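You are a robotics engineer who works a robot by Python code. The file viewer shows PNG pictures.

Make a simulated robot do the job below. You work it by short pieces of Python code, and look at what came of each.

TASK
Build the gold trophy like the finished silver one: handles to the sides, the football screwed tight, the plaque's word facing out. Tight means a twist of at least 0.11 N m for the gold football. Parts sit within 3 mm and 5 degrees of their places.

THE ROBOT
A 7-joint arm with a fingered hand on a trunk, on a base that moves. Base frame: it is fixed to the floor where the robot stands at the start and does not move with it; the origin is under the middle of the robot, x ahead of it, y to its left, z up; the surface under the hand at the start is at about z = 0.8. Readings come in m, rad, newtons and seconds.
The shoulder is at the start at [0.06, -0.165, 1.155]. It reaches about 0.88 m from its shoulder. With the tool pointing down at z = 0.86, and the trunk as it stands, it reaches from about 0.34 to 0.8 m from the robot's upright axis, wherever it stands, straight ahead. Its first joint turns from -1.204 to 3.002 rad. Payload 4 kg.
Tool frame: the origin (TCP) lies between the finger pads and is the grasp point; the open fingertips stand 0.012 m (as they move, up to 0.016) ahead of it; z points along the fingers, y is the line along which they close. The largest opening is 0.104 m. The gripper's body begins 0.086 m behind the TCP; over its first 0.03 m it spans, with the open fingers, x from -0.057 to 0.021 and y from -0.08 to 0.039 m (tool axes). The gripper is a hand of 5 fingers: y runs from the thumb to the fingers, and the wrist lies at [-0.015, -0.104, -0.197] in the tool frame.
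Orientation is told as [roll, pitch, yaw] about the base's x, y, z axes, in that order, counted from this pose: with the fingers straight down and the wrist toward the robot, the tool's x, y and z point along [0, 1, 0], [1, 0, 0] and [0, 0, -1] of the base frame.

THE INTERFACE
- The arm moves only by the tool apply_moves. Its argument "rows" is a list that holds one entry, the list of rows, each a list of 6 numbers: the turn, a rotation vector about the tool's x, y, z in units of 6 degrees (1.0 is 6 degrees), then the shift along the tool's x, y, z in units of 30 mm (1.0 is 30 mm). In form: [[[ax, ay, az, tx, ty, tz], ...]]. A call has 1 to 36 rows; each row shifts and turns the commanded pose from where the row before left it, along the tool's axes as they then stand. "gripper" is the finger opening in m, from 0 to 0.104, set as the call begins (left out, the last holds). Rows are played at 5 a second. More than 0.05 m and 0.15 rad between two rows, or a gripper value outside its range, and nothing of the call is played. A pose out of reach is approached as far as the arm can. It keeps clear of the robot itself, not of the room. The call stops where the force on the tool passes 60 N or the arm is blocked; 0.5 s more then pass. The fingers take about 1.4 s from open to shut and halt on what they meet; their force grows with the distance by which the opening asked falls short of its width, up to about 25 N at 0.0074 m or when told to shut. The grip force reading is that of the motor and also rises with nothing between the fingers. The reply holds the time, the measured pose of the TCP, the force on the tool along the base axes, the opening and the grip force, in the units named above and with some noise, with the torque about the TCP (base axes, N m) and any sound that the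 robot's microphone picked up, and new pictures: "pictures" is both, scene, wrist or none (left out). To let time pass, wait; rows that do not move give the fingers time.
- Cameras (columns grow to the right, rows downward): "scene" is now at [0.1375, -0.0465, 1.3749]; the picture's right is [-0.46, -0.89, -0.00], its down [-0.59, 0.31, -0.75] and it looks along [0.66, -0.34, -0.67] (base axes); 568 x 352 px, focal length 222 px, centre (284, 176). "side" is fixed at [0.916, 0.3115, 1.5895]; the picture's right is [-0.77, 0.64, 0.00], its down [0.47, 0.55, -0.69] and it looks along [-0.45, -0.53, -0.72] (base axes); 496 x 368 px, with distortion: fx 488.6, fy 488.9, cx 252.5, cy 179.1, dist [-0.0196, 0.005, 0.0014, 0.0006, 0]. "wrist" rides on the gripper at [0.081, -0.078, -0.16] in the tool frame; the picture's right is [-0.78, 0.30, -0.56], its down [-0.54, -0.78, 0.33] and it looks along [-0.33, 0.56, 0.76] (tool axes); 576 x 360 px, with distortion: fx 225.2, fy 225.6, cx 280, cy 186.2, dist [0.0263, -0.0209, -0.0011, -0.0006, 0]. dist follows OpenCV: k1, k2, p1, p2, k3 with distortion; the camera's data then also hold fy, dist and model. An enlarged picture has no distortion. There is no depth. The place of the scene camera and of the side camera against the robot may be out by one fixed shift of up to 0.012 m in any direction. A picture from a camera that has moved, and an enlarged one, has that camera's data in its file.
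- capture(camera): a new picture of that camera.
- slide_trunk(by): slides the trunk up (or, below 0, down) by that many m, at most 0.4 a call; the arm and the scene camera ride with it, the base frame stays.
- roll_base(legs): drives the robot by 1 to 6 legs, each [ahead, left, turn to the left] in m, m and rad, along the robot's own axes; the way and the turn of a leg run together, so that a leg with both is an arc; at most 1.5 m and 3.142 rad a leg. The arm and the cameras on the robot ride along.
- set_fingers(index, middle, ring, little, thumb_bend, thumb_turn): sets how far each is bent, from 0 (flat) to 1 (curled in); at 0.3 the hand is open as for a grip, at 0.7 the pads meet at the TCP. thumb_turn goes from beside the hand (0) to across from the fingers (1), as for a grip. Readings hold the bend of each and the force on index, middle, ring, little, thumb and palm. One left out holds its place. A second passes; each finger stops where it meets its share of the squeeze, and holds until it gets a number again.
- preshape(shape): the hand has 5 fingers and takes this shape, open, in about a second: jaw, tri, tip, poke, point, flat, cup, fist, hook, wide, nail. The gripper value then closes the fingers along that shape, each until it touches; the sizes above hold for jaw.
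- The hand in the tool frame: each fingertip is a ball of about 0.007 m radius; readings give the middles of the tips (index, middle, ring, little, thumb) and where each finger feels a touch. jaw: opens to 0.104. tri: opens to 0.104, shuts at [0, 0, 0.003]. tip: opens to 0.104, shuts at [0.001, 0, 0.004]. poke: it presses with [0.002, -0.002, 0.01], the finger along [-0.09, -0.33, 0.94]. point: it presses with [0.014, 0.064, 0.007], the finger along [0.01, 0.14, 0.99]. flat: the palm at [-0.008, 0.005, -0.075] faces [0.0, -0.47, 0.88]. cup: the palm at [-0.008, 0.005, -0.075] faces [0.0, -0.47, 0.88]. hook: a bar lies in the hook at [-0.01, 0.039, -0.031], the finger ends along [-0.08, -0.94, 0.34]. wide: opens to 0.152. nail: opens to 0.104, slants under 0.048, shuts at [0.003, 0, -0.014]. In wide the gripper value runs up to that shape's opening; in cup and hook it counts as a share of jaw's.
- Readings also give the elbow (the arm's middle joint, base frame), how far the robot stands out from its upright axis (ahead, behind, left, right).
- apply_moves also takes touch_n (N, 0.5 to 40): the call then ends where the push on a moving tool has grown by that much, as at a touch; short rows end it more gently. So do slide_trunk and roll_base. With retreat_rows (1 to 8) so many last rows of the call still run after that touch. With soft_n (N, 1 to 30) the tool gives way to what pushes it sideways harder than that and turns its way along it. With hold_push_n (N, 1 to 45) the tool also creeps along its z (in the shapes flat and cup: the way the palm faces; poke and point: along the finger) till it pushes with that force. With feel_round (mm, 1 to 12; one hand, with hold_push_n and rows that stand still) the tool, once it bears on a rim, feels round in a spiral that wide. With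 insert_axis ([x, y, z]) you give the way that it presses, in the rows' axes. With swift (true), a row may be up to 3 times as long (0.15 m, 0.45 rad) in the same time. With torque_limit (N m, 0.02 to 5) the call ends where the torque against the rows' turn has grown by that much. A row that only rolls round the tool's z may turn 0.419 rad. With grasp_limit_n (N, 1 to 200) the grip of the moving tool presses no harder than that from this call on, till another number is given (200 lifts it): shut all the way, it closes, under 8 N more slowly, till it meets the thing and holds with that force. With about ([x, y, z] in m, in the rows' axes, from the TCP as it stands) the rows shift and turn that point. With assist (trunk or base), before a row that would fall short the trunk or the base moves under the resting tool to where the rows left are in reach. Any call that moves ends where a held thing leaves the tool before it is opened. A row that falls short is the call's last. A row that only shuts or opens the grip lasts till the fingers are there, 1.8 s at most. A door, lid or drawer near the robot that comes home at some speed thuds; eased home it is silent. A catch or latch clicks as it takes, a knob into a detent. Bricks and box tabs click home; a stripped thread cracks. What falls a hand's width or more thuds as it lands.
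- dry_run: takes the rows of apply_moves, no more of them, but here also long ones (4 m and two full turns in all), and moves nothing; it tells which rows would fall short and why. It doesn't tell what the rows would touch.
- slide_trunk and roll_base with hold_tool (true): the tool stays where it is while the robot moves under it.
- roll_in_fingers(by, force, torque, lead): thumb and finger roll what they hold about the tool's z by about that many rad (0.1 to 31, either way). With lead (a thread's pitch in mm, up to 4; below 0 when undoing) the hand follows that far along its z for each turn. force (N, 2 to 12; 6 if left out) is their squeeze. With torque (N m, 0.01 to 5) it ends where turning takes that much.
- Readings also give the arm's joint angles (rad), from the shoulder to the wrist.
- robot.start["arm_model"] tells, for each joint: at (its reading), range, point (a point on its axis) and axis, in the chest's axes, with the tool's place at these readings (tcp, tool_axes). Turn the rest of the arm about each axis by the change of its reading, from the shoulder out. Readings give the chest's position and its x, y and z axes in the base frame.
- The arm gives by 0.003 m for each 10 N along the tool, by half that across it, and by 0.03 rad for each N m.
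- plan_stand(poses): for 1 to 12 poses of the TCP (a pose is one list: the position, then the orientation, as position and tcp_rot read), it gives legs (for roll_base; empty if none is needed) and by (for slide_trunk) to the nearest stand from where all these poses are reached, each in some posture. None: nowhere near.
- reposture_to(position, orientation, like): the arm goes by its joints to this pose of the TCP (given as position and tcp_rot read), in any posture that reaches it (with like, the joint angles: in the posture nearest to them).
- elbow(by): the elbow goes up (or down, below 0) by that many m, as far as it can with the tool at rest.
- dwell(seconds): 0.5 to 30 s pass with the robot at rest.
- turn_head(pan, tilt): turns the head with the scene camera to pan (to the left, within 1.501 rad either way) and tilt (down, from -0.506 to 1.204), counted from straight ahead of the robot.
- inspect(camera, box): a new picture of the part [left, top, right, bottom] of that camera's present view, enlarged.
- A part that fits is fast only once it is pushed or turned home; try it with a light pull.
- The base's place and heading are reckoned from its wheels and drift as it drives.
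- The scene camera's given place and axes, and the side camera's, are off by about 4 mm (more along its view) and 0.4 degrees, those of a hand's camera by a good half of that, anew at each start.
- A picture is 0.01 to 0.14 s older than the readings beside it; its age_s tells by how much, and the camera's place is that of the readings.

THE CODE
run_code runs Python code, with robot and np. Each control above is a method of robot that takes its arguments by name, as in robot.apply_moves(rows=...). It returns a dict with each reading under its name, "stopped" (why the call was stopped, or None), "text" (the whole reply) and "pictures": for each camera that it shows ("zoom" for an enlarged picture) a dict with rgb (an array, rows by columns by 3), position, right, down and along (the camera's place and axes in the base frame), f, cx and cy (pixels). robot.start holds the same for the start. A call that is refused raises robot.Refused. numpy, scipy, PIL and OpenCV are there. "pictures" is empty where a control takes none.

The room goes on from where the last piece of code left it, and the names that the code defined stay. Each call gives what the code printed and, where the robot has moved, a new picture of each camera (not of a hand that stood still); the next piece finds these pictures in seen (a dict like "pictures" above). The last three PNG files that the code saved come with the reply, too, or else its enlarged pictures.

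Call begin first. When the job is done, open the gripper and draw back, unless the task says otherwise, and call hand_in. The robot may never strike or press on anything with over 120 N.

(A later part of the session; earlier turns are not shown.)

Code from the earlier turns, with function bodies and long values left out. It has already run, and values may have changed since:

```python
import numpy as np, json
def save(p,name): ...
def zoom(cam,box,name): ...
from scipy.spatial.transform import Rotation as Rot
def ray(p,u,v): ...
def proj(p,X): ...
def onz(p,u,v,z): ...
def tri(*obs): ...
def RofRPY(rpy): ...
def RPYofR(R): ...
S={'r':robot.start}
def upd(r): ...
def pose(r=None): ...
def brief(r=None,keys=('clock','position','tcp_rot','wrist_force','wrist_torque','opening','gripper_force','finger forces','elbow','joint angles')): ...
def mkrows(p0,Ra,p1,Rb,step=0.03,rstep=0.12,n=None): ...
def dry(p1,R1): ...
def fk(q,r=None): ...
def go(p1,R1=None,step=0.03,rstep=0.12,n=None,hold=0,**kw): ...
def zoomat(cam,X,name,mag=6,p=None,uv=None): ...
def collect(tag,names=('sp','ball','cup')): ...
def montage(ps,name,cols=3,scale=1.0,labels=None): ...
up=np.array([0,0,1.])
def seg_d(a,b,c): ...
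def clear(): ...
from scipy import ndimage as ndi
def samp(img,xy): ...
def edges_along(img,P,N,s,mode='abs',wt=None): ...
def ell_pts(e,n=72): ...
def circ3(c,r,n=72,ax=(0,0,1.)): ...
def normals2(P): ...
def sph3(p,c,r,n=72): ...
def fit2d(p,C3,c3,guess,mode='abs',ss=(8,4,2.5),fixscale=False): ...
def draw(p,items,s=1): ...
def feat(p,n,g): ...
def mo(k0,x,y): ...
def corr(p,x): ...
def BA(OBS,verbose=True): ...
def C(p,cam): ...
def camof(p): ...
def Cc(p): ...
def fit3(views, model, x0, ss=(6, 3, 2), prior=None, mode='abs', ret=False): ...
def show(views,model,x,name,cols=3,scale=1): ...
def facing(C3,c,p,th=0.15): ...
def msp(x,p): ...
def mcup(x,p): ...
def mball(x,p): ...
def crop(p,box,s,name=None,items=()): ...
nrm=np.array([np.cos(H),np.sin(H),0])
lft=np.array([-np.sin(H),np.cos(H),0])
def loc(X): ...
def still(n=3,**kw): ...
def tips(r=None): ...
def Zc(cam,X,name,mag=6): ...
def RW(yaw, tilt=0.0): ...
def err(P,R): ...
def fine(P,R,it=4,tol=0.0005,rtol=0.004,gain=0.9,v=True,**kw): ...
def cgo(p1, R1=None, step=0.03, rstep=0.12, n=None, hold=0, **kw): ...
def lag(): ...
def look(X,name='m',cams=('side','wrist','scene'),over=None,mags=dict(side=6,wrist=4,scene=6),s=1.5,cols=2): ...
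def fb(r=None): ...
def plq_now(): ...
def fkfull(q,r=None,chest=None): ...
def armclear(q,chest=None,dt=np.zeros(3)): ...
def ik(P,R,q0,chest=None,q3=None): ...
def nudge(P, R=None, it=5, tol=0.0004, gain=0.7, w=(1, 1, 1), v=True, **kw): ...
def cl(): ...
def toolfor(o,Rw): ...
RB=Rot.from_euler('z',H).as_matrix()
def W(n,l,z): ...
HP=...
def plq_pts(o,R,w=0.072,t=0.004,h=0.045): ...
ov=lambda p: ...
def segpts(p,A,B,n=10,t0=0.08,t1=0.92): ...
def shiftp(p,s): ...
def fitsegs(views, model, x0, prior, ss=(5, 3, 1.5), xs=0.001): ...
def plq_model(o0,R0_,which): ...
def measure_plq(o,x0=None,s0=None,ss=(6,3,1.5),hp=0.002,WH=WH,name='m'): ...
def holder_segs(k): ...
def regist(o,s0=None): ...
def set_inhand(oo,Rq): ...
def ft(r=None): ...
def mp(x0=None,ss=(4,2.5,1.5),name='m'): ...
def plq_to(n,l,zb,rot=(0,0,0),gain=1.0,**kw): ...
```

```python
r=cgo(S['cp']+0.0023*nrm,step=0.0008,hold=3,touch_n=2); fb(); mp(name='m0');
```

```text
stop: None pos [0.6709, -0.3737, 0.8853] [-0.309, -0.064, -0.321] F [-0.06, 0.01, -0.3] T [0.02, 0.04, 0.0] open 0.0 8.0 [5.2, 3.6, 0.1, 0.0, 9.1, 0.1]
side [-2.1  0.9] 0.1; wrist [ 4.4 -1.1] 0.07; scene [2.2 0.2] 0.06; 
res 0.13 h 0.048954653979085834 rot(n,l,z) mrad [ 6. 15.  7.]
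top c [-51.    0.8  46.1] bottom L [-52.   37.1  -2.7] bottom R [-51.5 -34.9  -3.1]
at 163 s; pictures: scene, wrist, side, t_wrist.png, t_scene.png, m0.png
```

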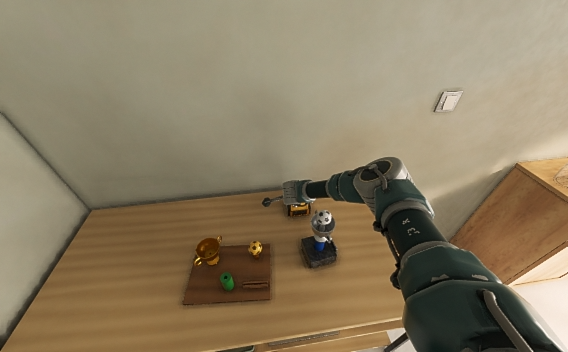

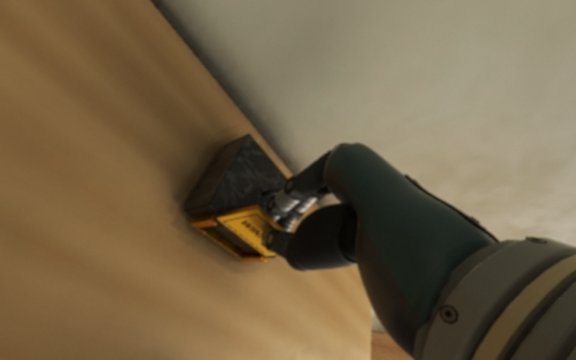

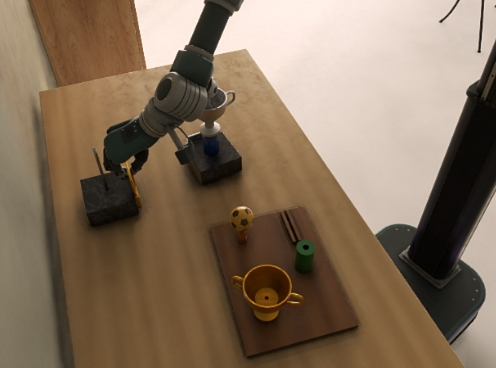

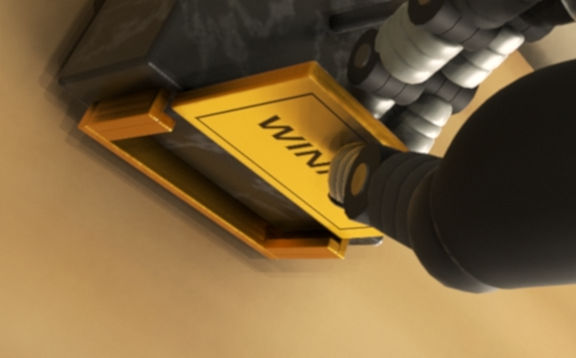

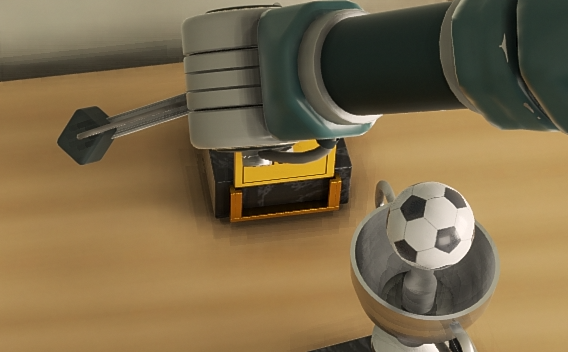

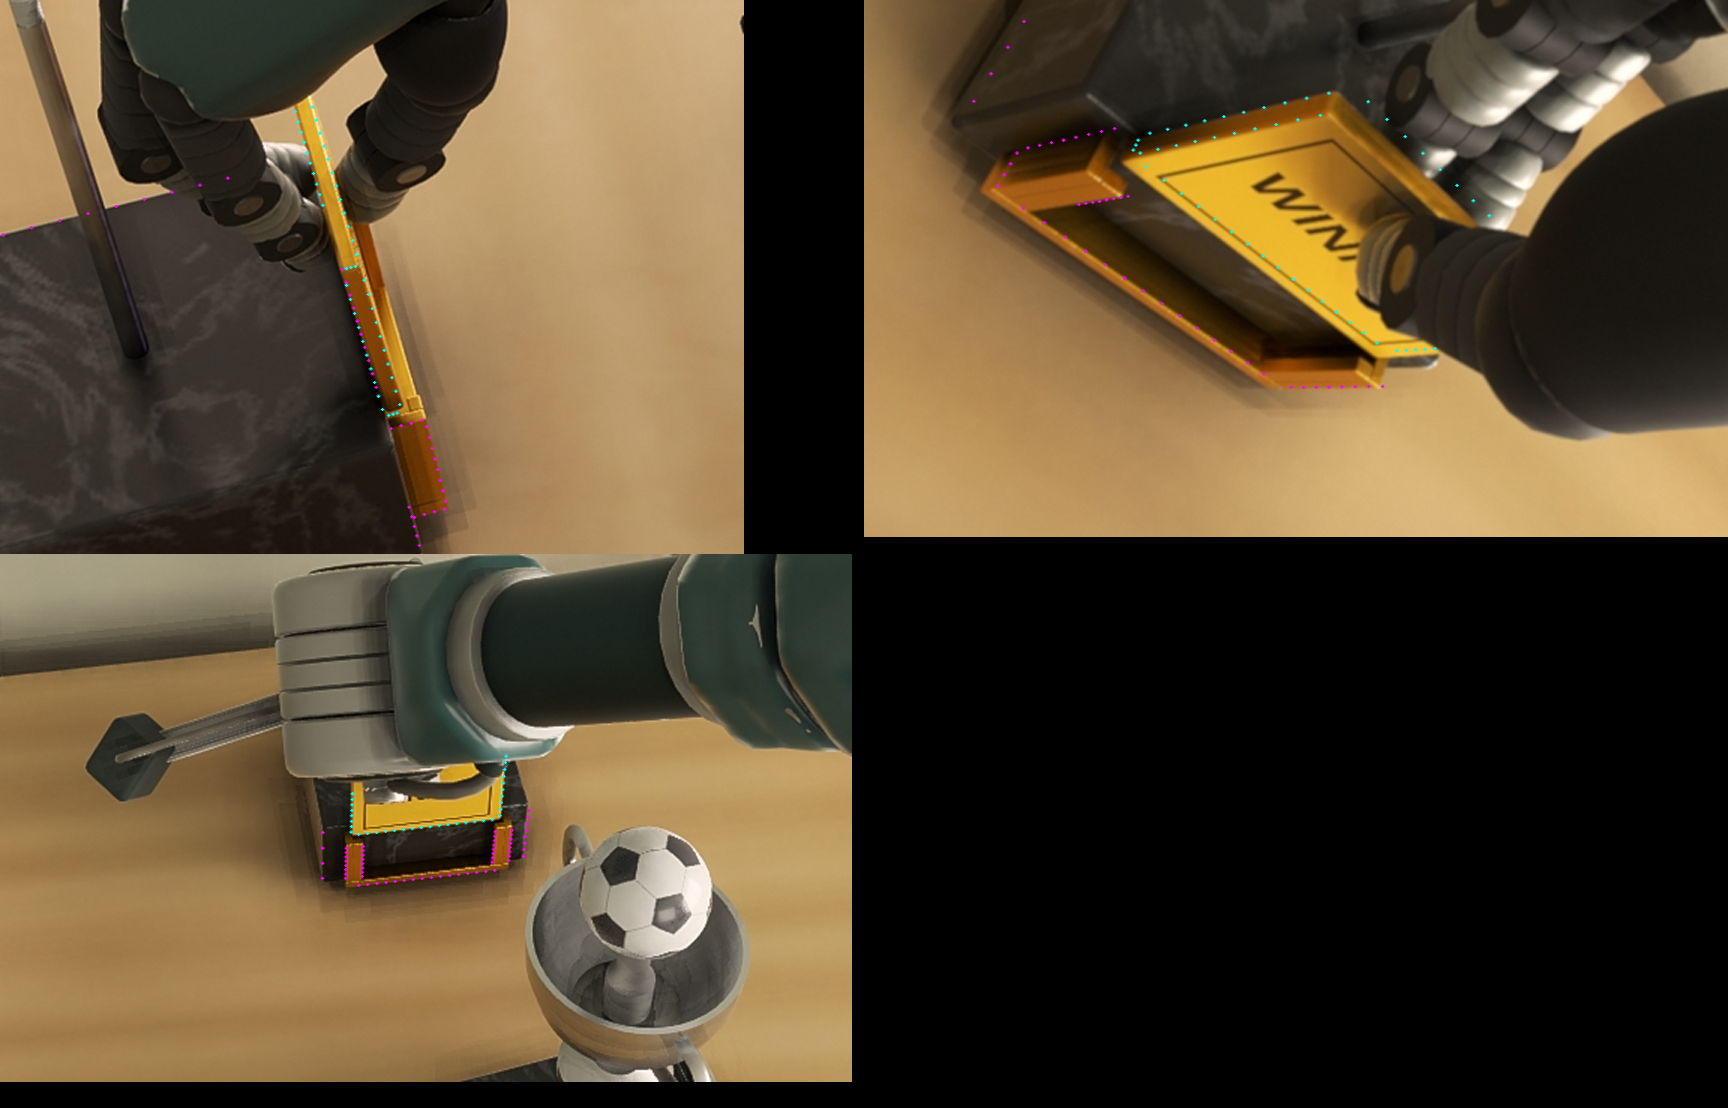

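```python
def gradimg(p,sig=1.0):
    im=p['rgb'].astype(float); gx=ndi.gaussian_filter(im,(sig,sig,0),order=(0,1,0)); gy=ndi.gaussian_filter(im,(sig,sig,0),order=(1,0,0)); return gx,gy
def gridshift(p,P,N,rng=14,c=(0,0),cap=18):
    gx,gy=gradimg(p); best=(-1,None)
    for dx in np.arange(-rng,rng+.1,1.0):
        for dy in np.arange(-rng,rng+.1,1.0):
            Q=np.round(P+[dx+c[0],dy+c[1]]).astype(int); ok=(Q[:,0]>=0)&(Q[:,0]<gx.shape[1])&(Q[:,1]>=0)&(Q[:,1]<gx.shape[0]); Q=Q[ok]
            g=np.linalg.norm(gx[Q[:,1],Q[:,0]]*N[ok,0:1]+gy[Q[:,1],Q[:,0]]*N[ok,1:2],axis=1); s=np.sqrt(np.minimum(g,cap)).sum()
            if s>best[0]: best=(s,np.array([dx+c[0],dy+c[1]]))
    return best[1]
def regist(o,s0=None):
    out={};Ps={}
    for k,p in o.items():
        s=np.array(s0[k],float)
        if k=='wrist':
            oo=[segpts(p,*sg) for sg in holder_segs(k)]; s=gridshift(p,np.concatenate([a for a,b in oo]),np.concatenate([b for a,b in oo]),rng=10,c=(-3,-2))
        x,e,P=fitsegs({k:p},lambda x,k,p:(shiftp(p,x),holder_segs(k)),s,[30,30],ss=(2.5,1.5),xs=1); out[k]=shiftp(p,x); Ps[k]=P[k]; S['s0'][k]=x; print(k,np.round(x,1),round(e,2),end='; ')
    print(); return out,Ps
set_inhand(W(-51.3,0.9,46),RB@Rot.from_rotvec([0,0.02,0]).as_matrix())
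mp(name='m0');
```

```text
side [-2.2  0.9] 0.05; wrist [-5.8 -0.2] 0.1; scene [2.2 0.1] 0.08; 
res 0.12 h 0.04795555364560409 rot(n,l,z) mrad [ 0. 30.  3.]
top c [-51.1   0.5  45.8] bottom L [-52.6  36.5  -2.1] bottom R [-52.4 -35.5  -2.2]
at 163 s; pictures: t_wrist.png, t_scene.png, m0.png
```

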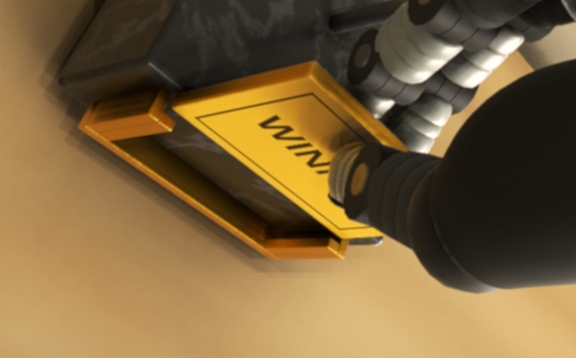

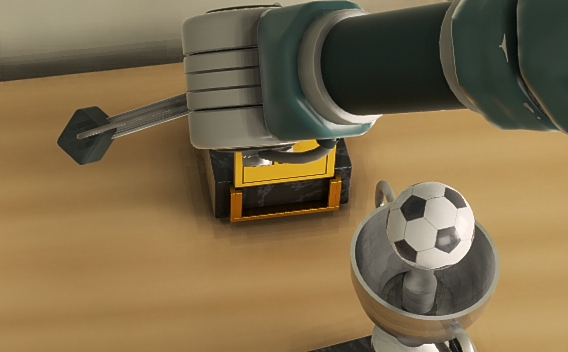

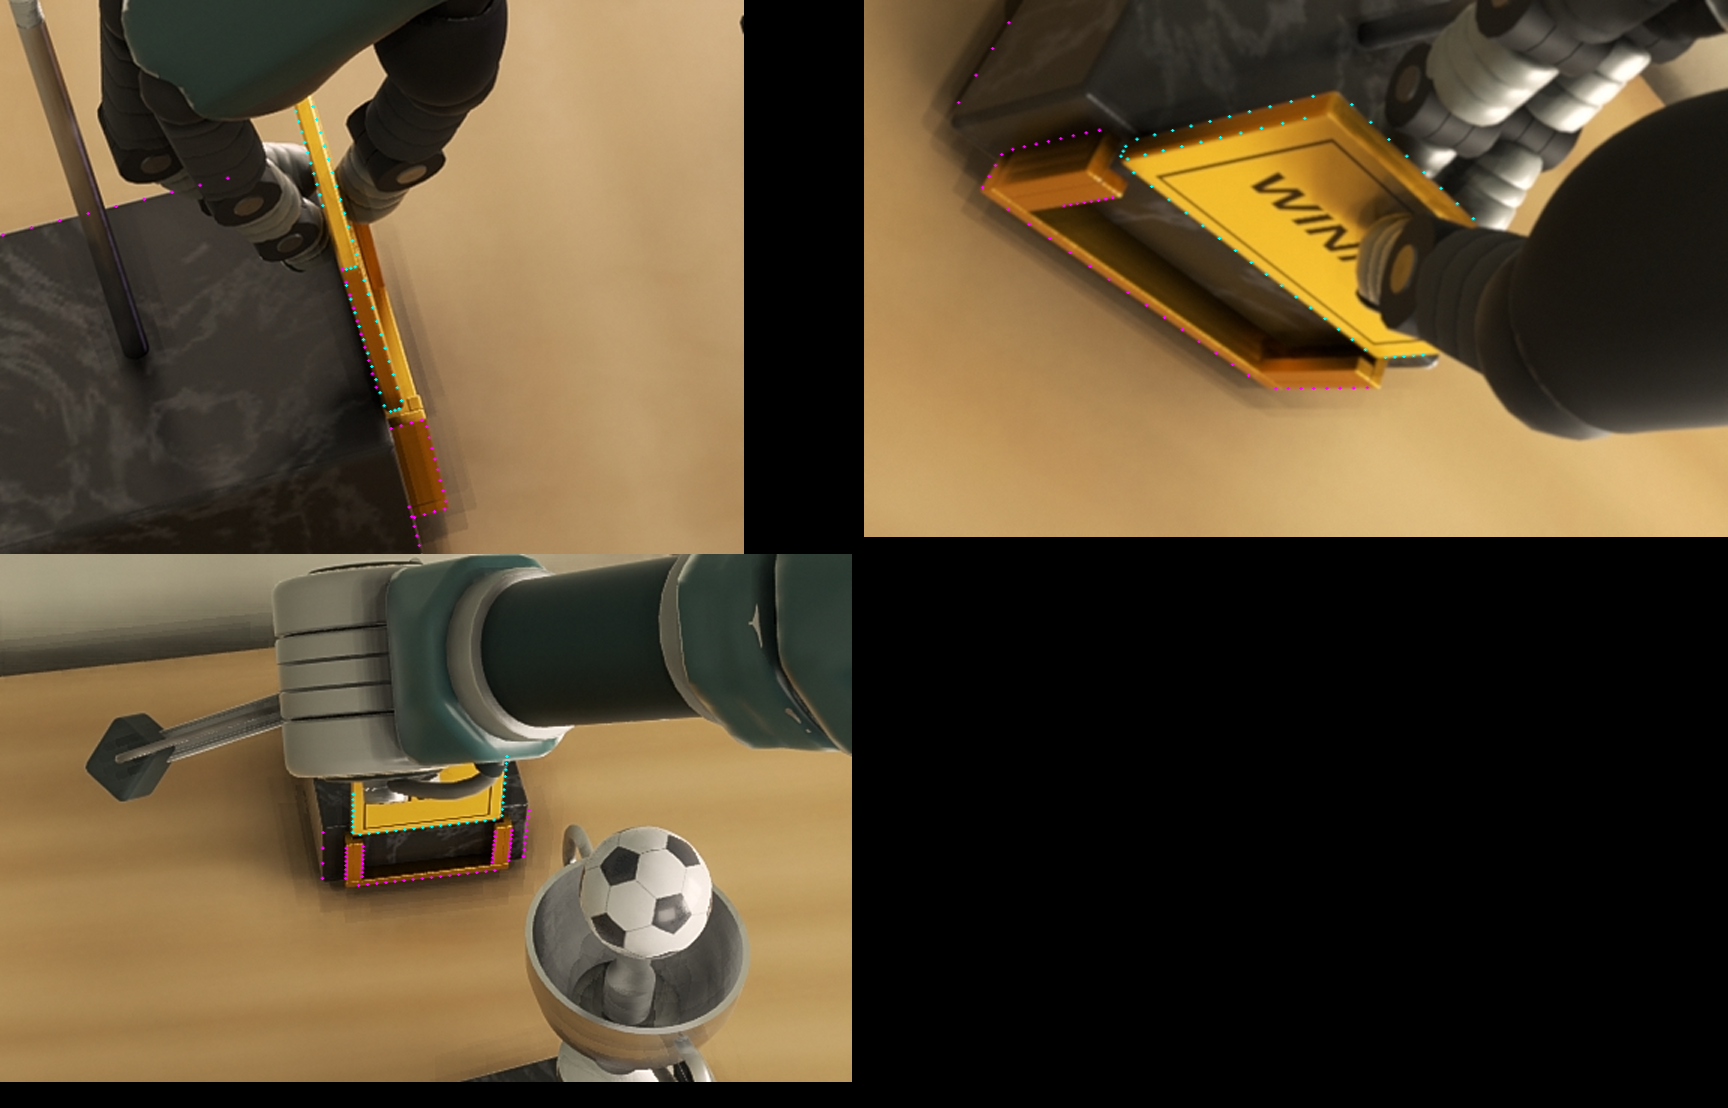

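```python
r=cgo(S['cp']-0.005*up-0.0005*lft-0.0003*nrm,step=0.001,hold=3,touch_n=1.8); fb(); ft(); mp(name='m0');
```

```text
stop: None pos [0.6684, -0.3745, 0.8798] [-0.309, -0.064, -0.321] F [-0.19, -0.12, -0.21] T [-0.04, 0.02, 0.01] open 0.0 8.2 [5.3, 3.7, 0.1, 0.0, 9.0, 0.1]
   tips [[7.7, 5.4, 5.6], [-7.6, 7.1, 4.4], [0.0, -7.5, 2.3]] f [5.3, 3.7, 0.1, 0.0, 9.0, 0.1] bend [0.68, 0.7, 1.0, 1.0, 0.7, 1.0]
side [-1.3  0.7] 0.1; wrist [-2.6  2.2] 0.02; scene [2.2 0.2] 0.08; 
res 0.15 h 0.04454815963819107 rot(n,l,z) mrad [17. 90. 11.]
top c [-52.    0.3  40.4] bottom L [-56.3  37.   -3.3] bottom R [-55.6 -35.   -4.6]
at 165 s; pictures: scene, wrist, side, t_wrist.png, t_scene.png, m0.png
```

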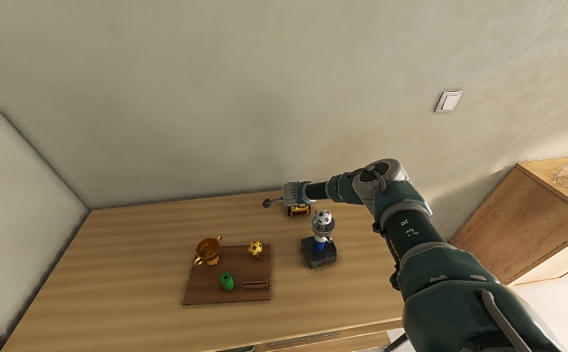

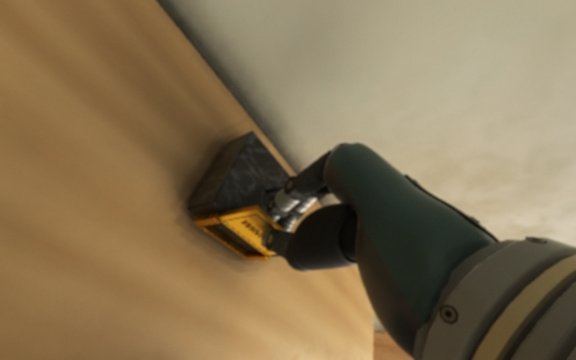

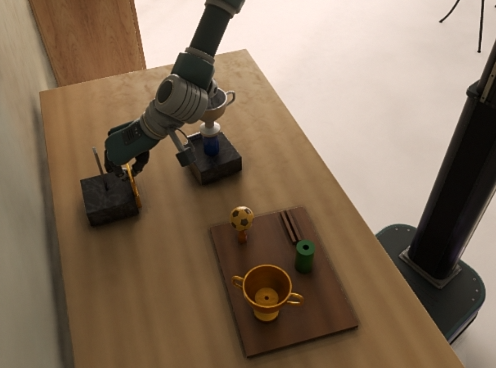

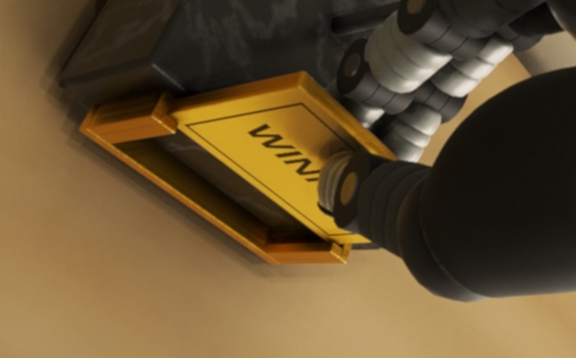

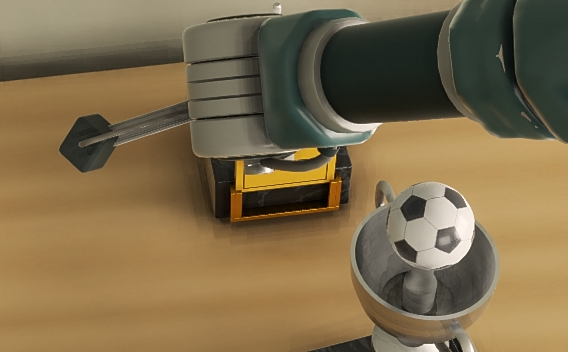

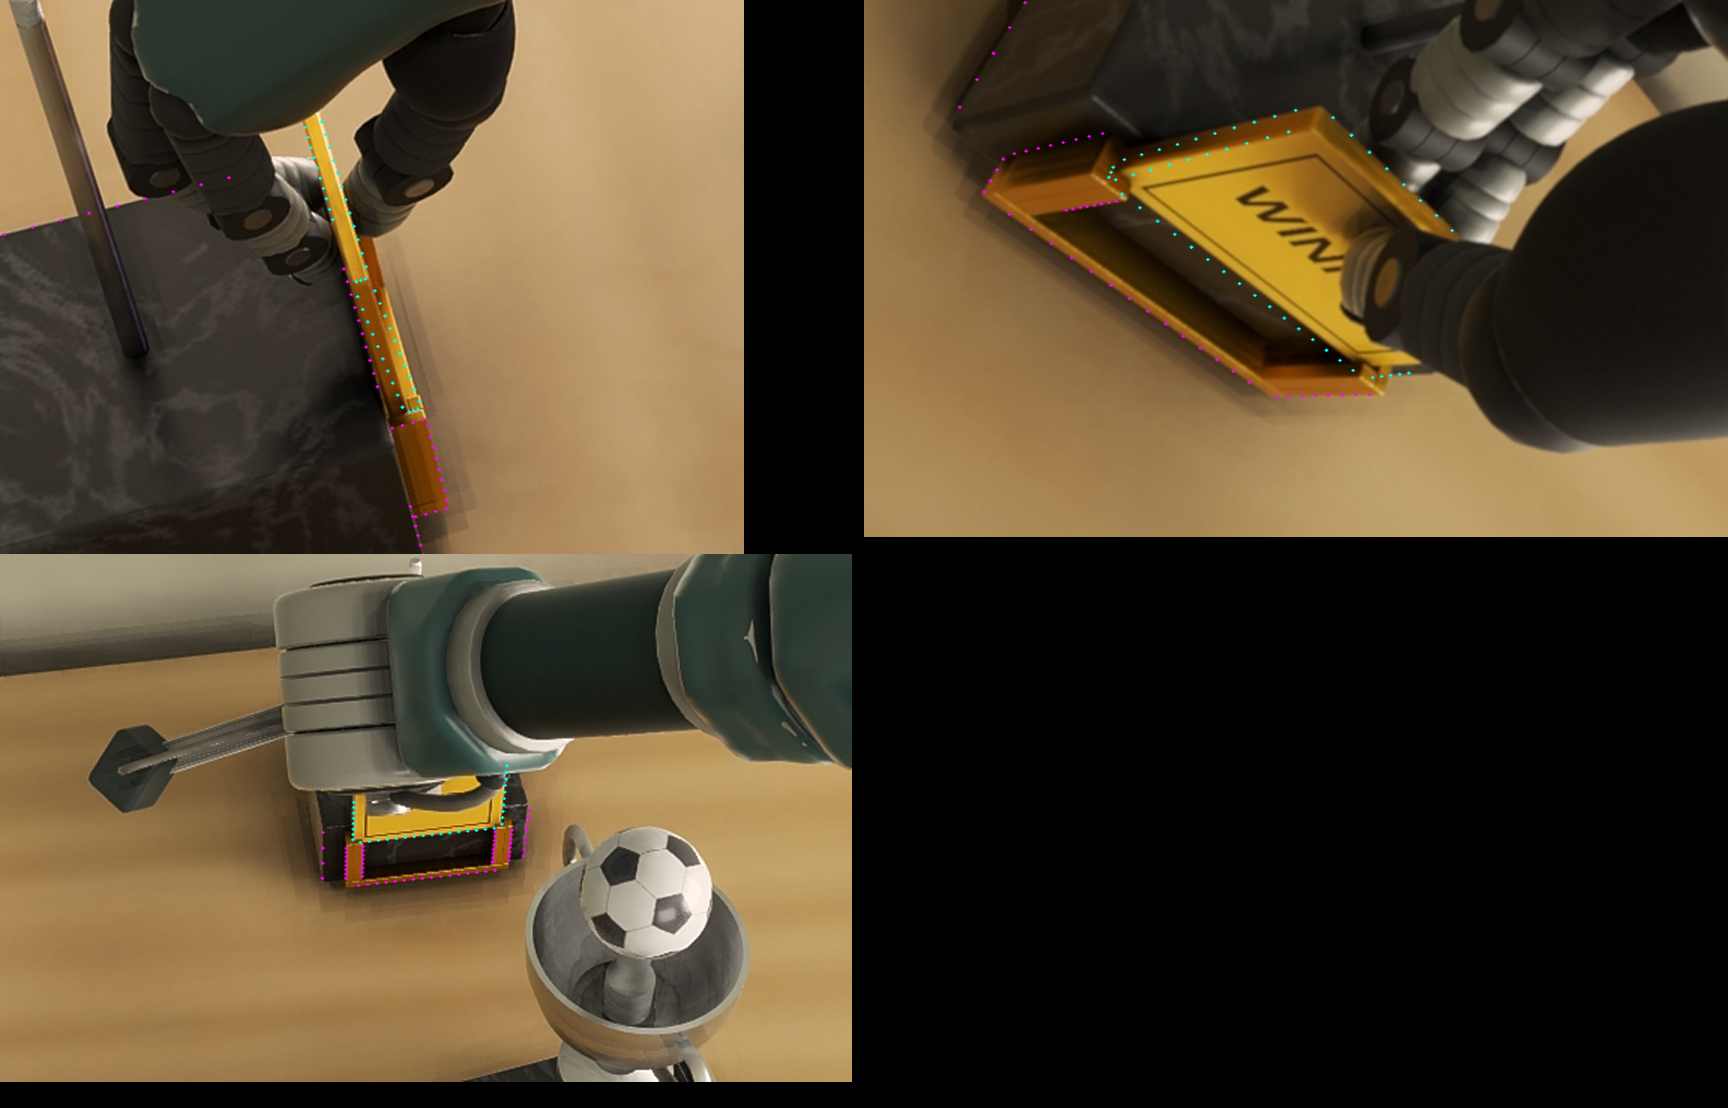

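```python
r=cgo(S['cp']-0.010*up,step=0.0012,hold=2,touch_n=2); fb(); cl()
if not r['stopped']:
    r=cgo(S['cp']-0.011*up,step=0.001,hold=3,touch_n=1.8); fb(); ft(); cl()
print('tips',[np.round(loc(t),1) for t in tips()[[0,1,4]]])
o=look(W(-55,0,-5),mags=dict(side=6,wrist=3.5,scene=6))
```

```text
stop: None pos [0.6661, -0.3738, 0.8701] [-0.309, -0.064, -0.321] F [0.01, -0.6, -0.02] T [-0.01, 0.02, 0.01] open 0.0 8.0 [5.5, 3.1, 0.0, 0.1, 8.4, 0.1]
clear [ 33.  36.  43.  74. 199.  35.] q [ 1.262  0.628 -2.077  0.96  -2.463  0.723 -1.784] chest z 1.3574
STOPPED: stopped in row 11: the force on the tool changed by as much as was asked; the commanded pose now lies on the row's line, as far along as the tool got
stop: stopped in row 11: the force on the tool changed by as much as was asked; the commanded pose now lies on the row's line, as far along as the tool got pos [0.6695, -0.3753, 0.8614] [-0.309, -0.066, -0.324] F [0.3, 0.3, 0.2] T [-0.03, 0.03, -0.04] open 0.0 8.3 [5.3, 3.0, 0.1, 0.1, 8.5, 0.1]
   tips [[9.6, 5.6, 5.3], [-8.9, 6.8, 4.0], [0.0, -7.9, 4.1]] f [5.3, 3.0, 0.1, 0.1, 8.5, 0.1] bend [0.68, 0.7, 1.0, 1.0, 0.7, 1.0]
clear [ 30.  32.  37.  66. 191.  35.] q [ 1.239  0.609 -2.075  0.916 -2.461  0.702 -1.784] chest z 1.3574
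tips [array([-44.1,  13.7,   8.3]), array([-43.1,  -3.5,  15.2]), array([-57.7,   4.7,  11.5])]
at 170 s; pictures: scene, wrist, side, t_wrist.png, t_scene.png, m.png
```

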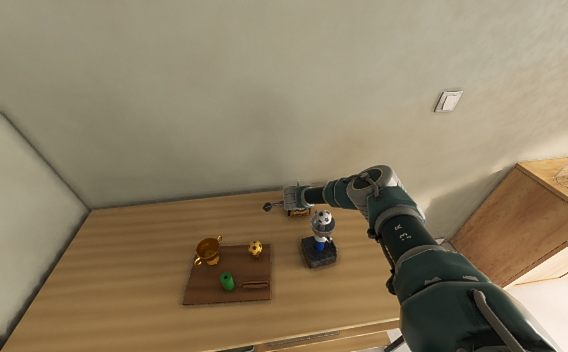

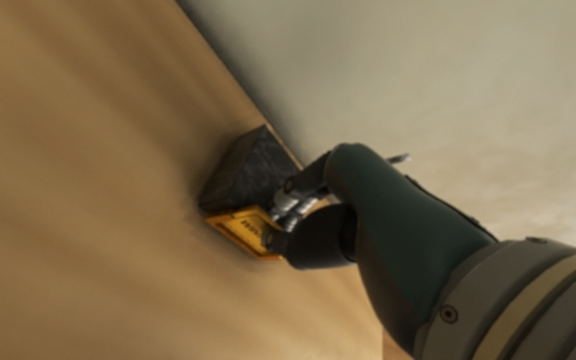

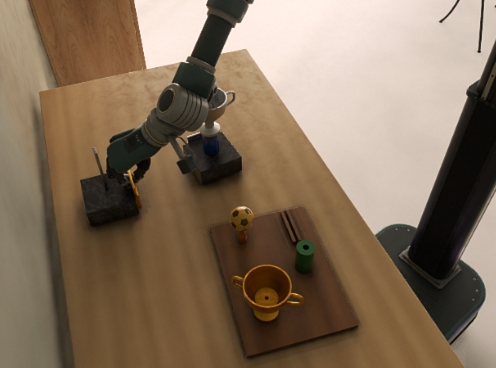

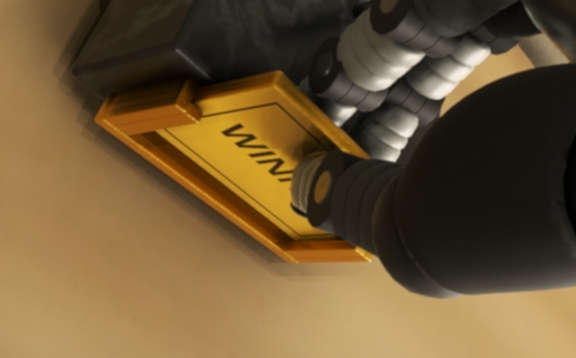

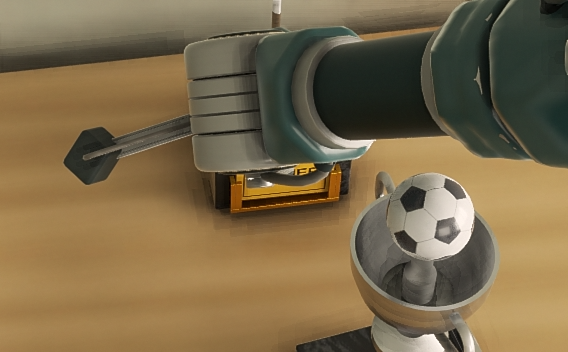

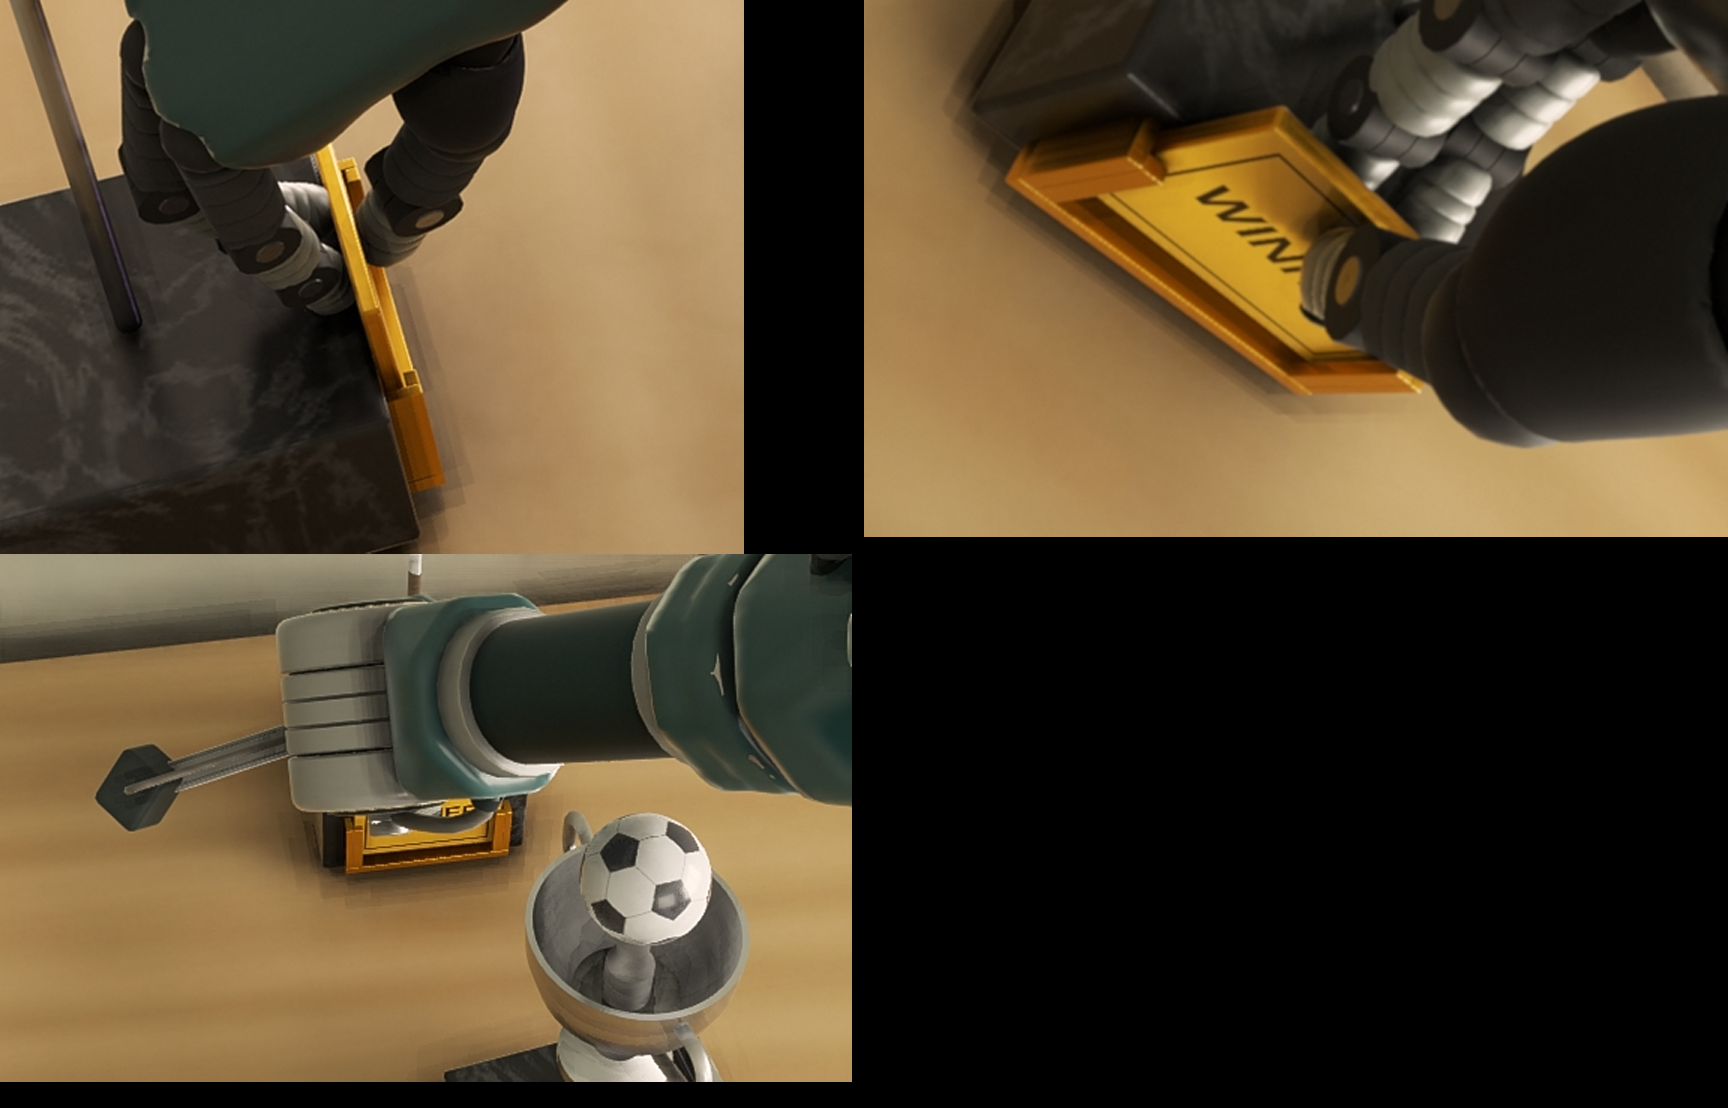

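```python
r=still(5,gripper=0.016); fb(); print([l for l in r['text'].split('\n') if 'sound' in l or 'stop' in l])
r=cgo(S['cp']+0.03*up-0.002*nrm,step=0.004,touch_n=3); fb()
r=cgo(S['cp']+0.07*up-0.005*nrm,step=0.012,hold=2); fb(); cl()
ov2=lambda p:[(proj(p,plq_pts(W(-52.7,0,16.7),RB,h=0.048)),(0,255,255)),(proj(p,HP),(255,0,255))]
o=look(W(-55,0,-5),mags=dict(side=6,wrist=4.5,scene=6),over=ov2)
```

```text
stop: None pos [0.6694, -0.374, 0.8608] [-0.31, -0.065, -0.321] F [-0.2, 0.0, 0.12] T [-0.01, -0.01, 0.04] open 0.0153 0.0 [0.0, 0.0, 0.0, 0.0, 0.0, 0.0]
[]
stop: None pos [0.6669, -0.374, 0.8921] [-0.31, -0.065, -0.321] F [0.0, 0.9, 0.4] T [0.02, 0.01, -0.04] open 0.0153 0.1 [0.0, 0.0, 0.0, 0.1, 0.0, 0.0]
stop: None pos [0.6605, -0.3739, 0.9611] [-0.311, -0.065, -0.322] F [-0.04, 0.57, -0.13] T [0.01, -0.02, 0.0] open 0.0153 0.0 [0.0, 0.0, 0.0, 0.1, 0.0, 0.0]
clear [ 86. 100. 116. 147. 260.  81.] q [ 1.457  0.784 -2.065  1.257 -2.419  0.887 -1.864] chest z 1.3574
at 176 s; pictures: scene, wrist, side, t_wrist.png, t_scene.png, m.png
```

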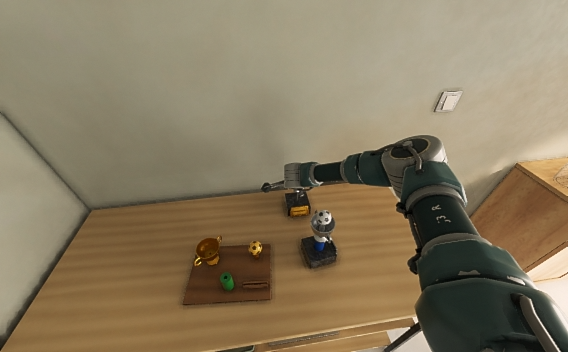

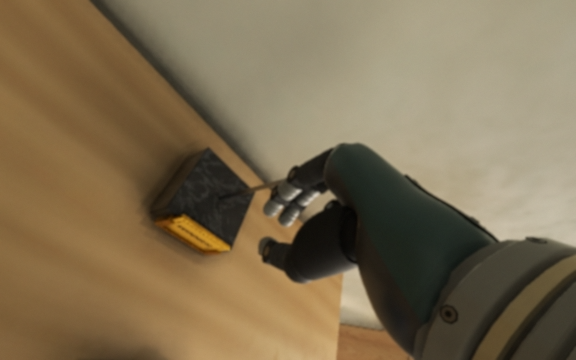

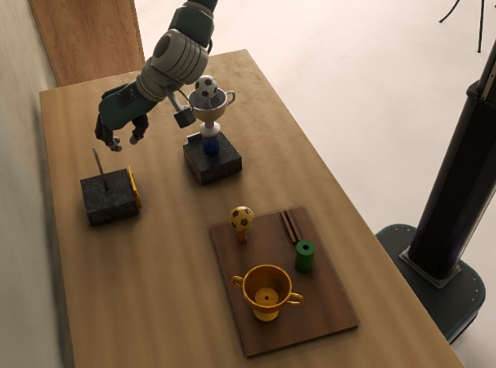

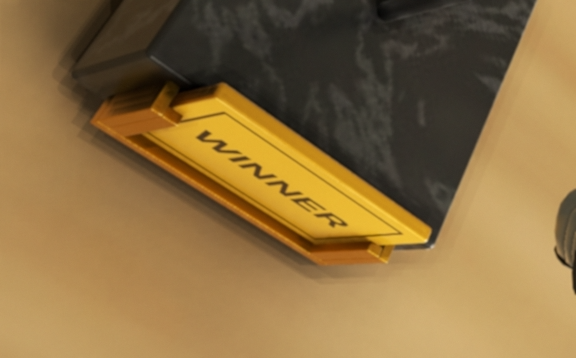

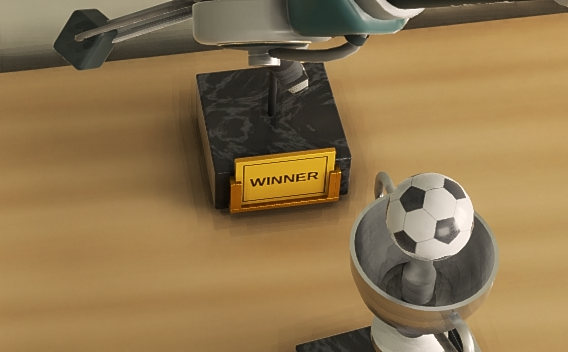

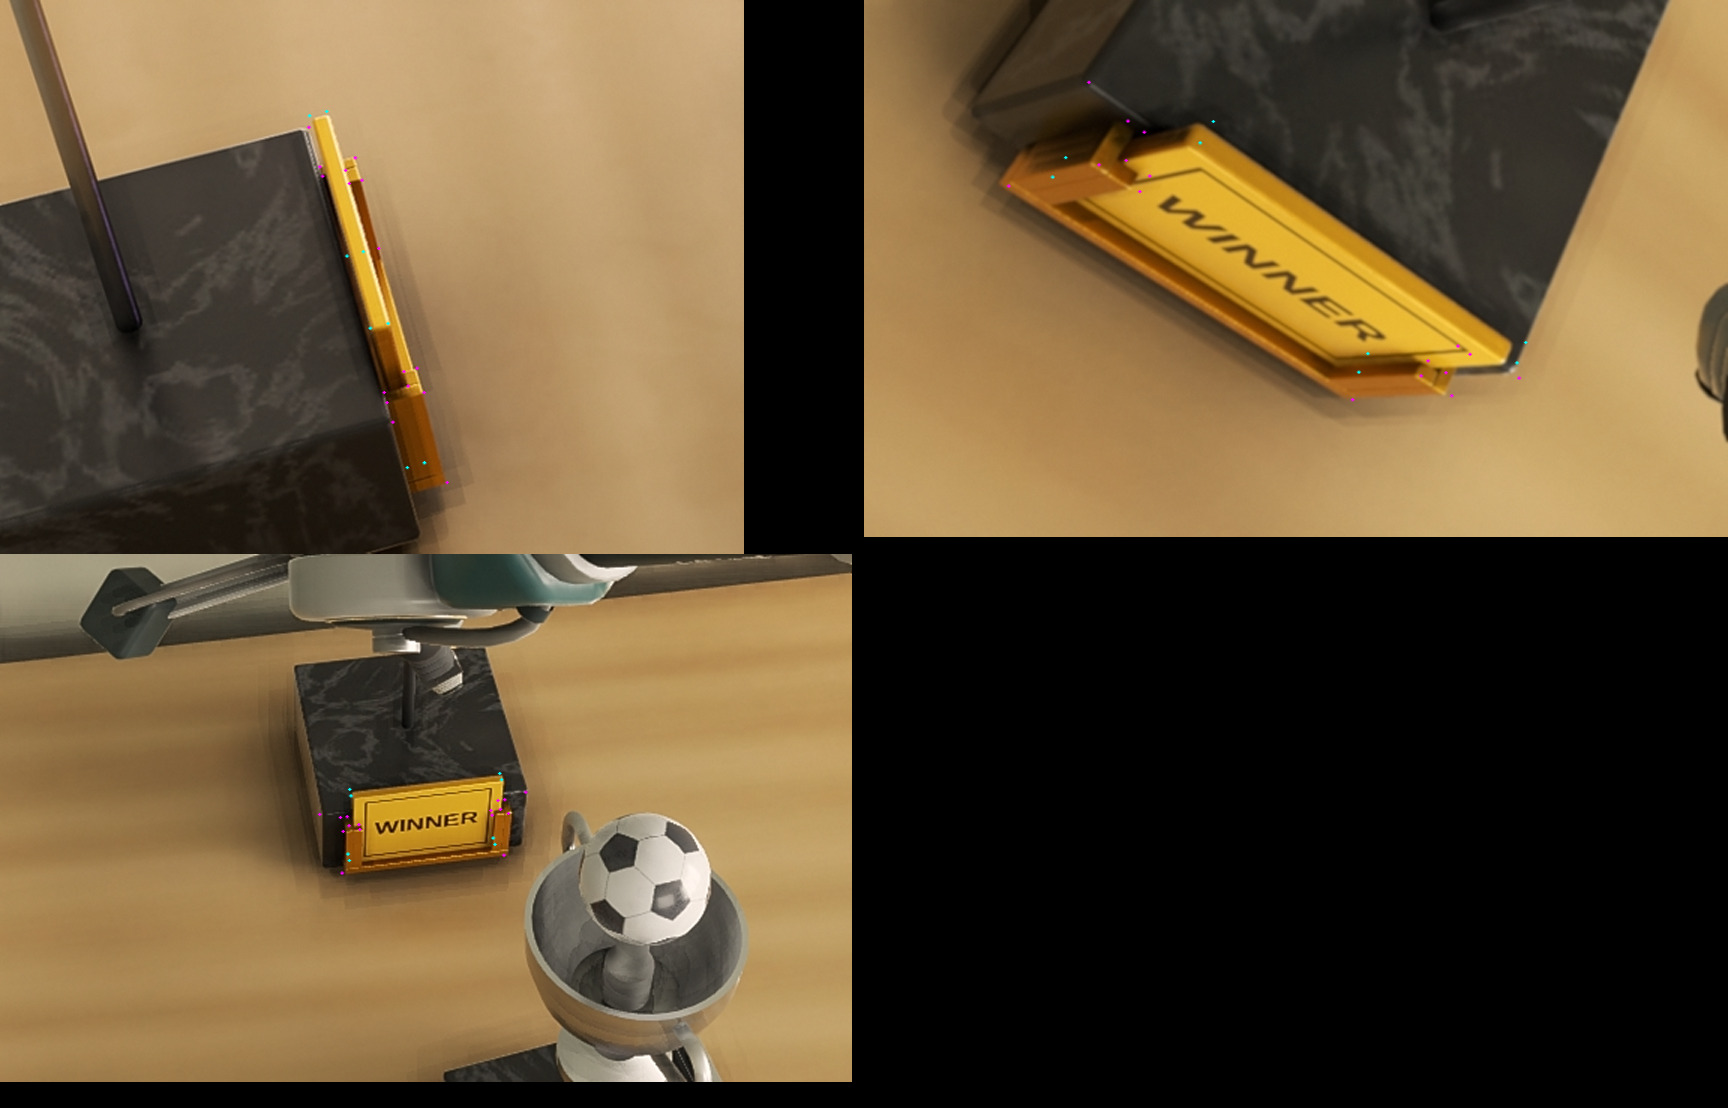

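```python
S['plq_ref']=o
r=cgo(S['cp']+0.07*up-0.01*nrm,step=0.02); cl()
SP=np.array([0.5166,-0.0182,0.8686]); Rs=RW(-0.45,0.03)
r=cgo([0.60,-0.2,1.04],Rs,step=0.025,rstep=0.07,gripper=0.06); cl()
r=cgo(SP+[0,0,0.09],Rs,step=0.025,hold=2); fb(); cl(); print(np.round(lag(),1))
r=cgo(SP+[0,0,0.03],Rs,step=0.008,hold=3); fb(); print(np.round(lag(),1))
def spm(x,p):
    c=np.array(x[:3]); return [(circ3(c,0.017),None),(circ3(c,0.006),None)]
o=look(SP,cams=('side','wrist'),over=lambda p:[(proj(p,circ3(SP,0.017,36)),(255,0,255))])
```

```text
clear [145. 160. 176. 200. 301. 125.] q [ 1.597  0.871 -2.042  1.426 -2.36   1.014 -1.941] chest z 1.3574
clear [213. 211. 215. 213. 289. 167.] q [ 1.55   0.822 -1.923  1.784 -2.395  1.206 -1.447] chest z 1.3622
stop: None pos [0.5142, -0.0143, 0.96] [0.005, -0.029, -0.444] F [-0.01, -0.06, -0.24] T [-0.01, 0.0, 0.02] open 0.0584 0.0 [0.1, 0.0, 0.0, 0.0, 0.0, 0.0]
clear [325. 285. 244. 210. 206. 282.] q [ 1.34   0.375 -1.944  1.798 -2.524  1.508 -1.023] chest z 1.3619
[-2.4  3.9  1.4  4.9 -1.3  6.1]
stop: None pos [0.5152, -0.0169, 0.8987] [0.005, -0.029, -0.444] F [-0.23, 0.3, -0.02] T [-0.01, -0.01, 0.0] open 0.0584 0.0 [0.0, 0.0, 0.0, 0.0, 0.0, 0.0]
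[-1.4  1.3  0.1  4.9 -1.3  6.1]
at 184 s; pictures: scene, wrist, side, t_side.png, t_wrist.png, m.png
```

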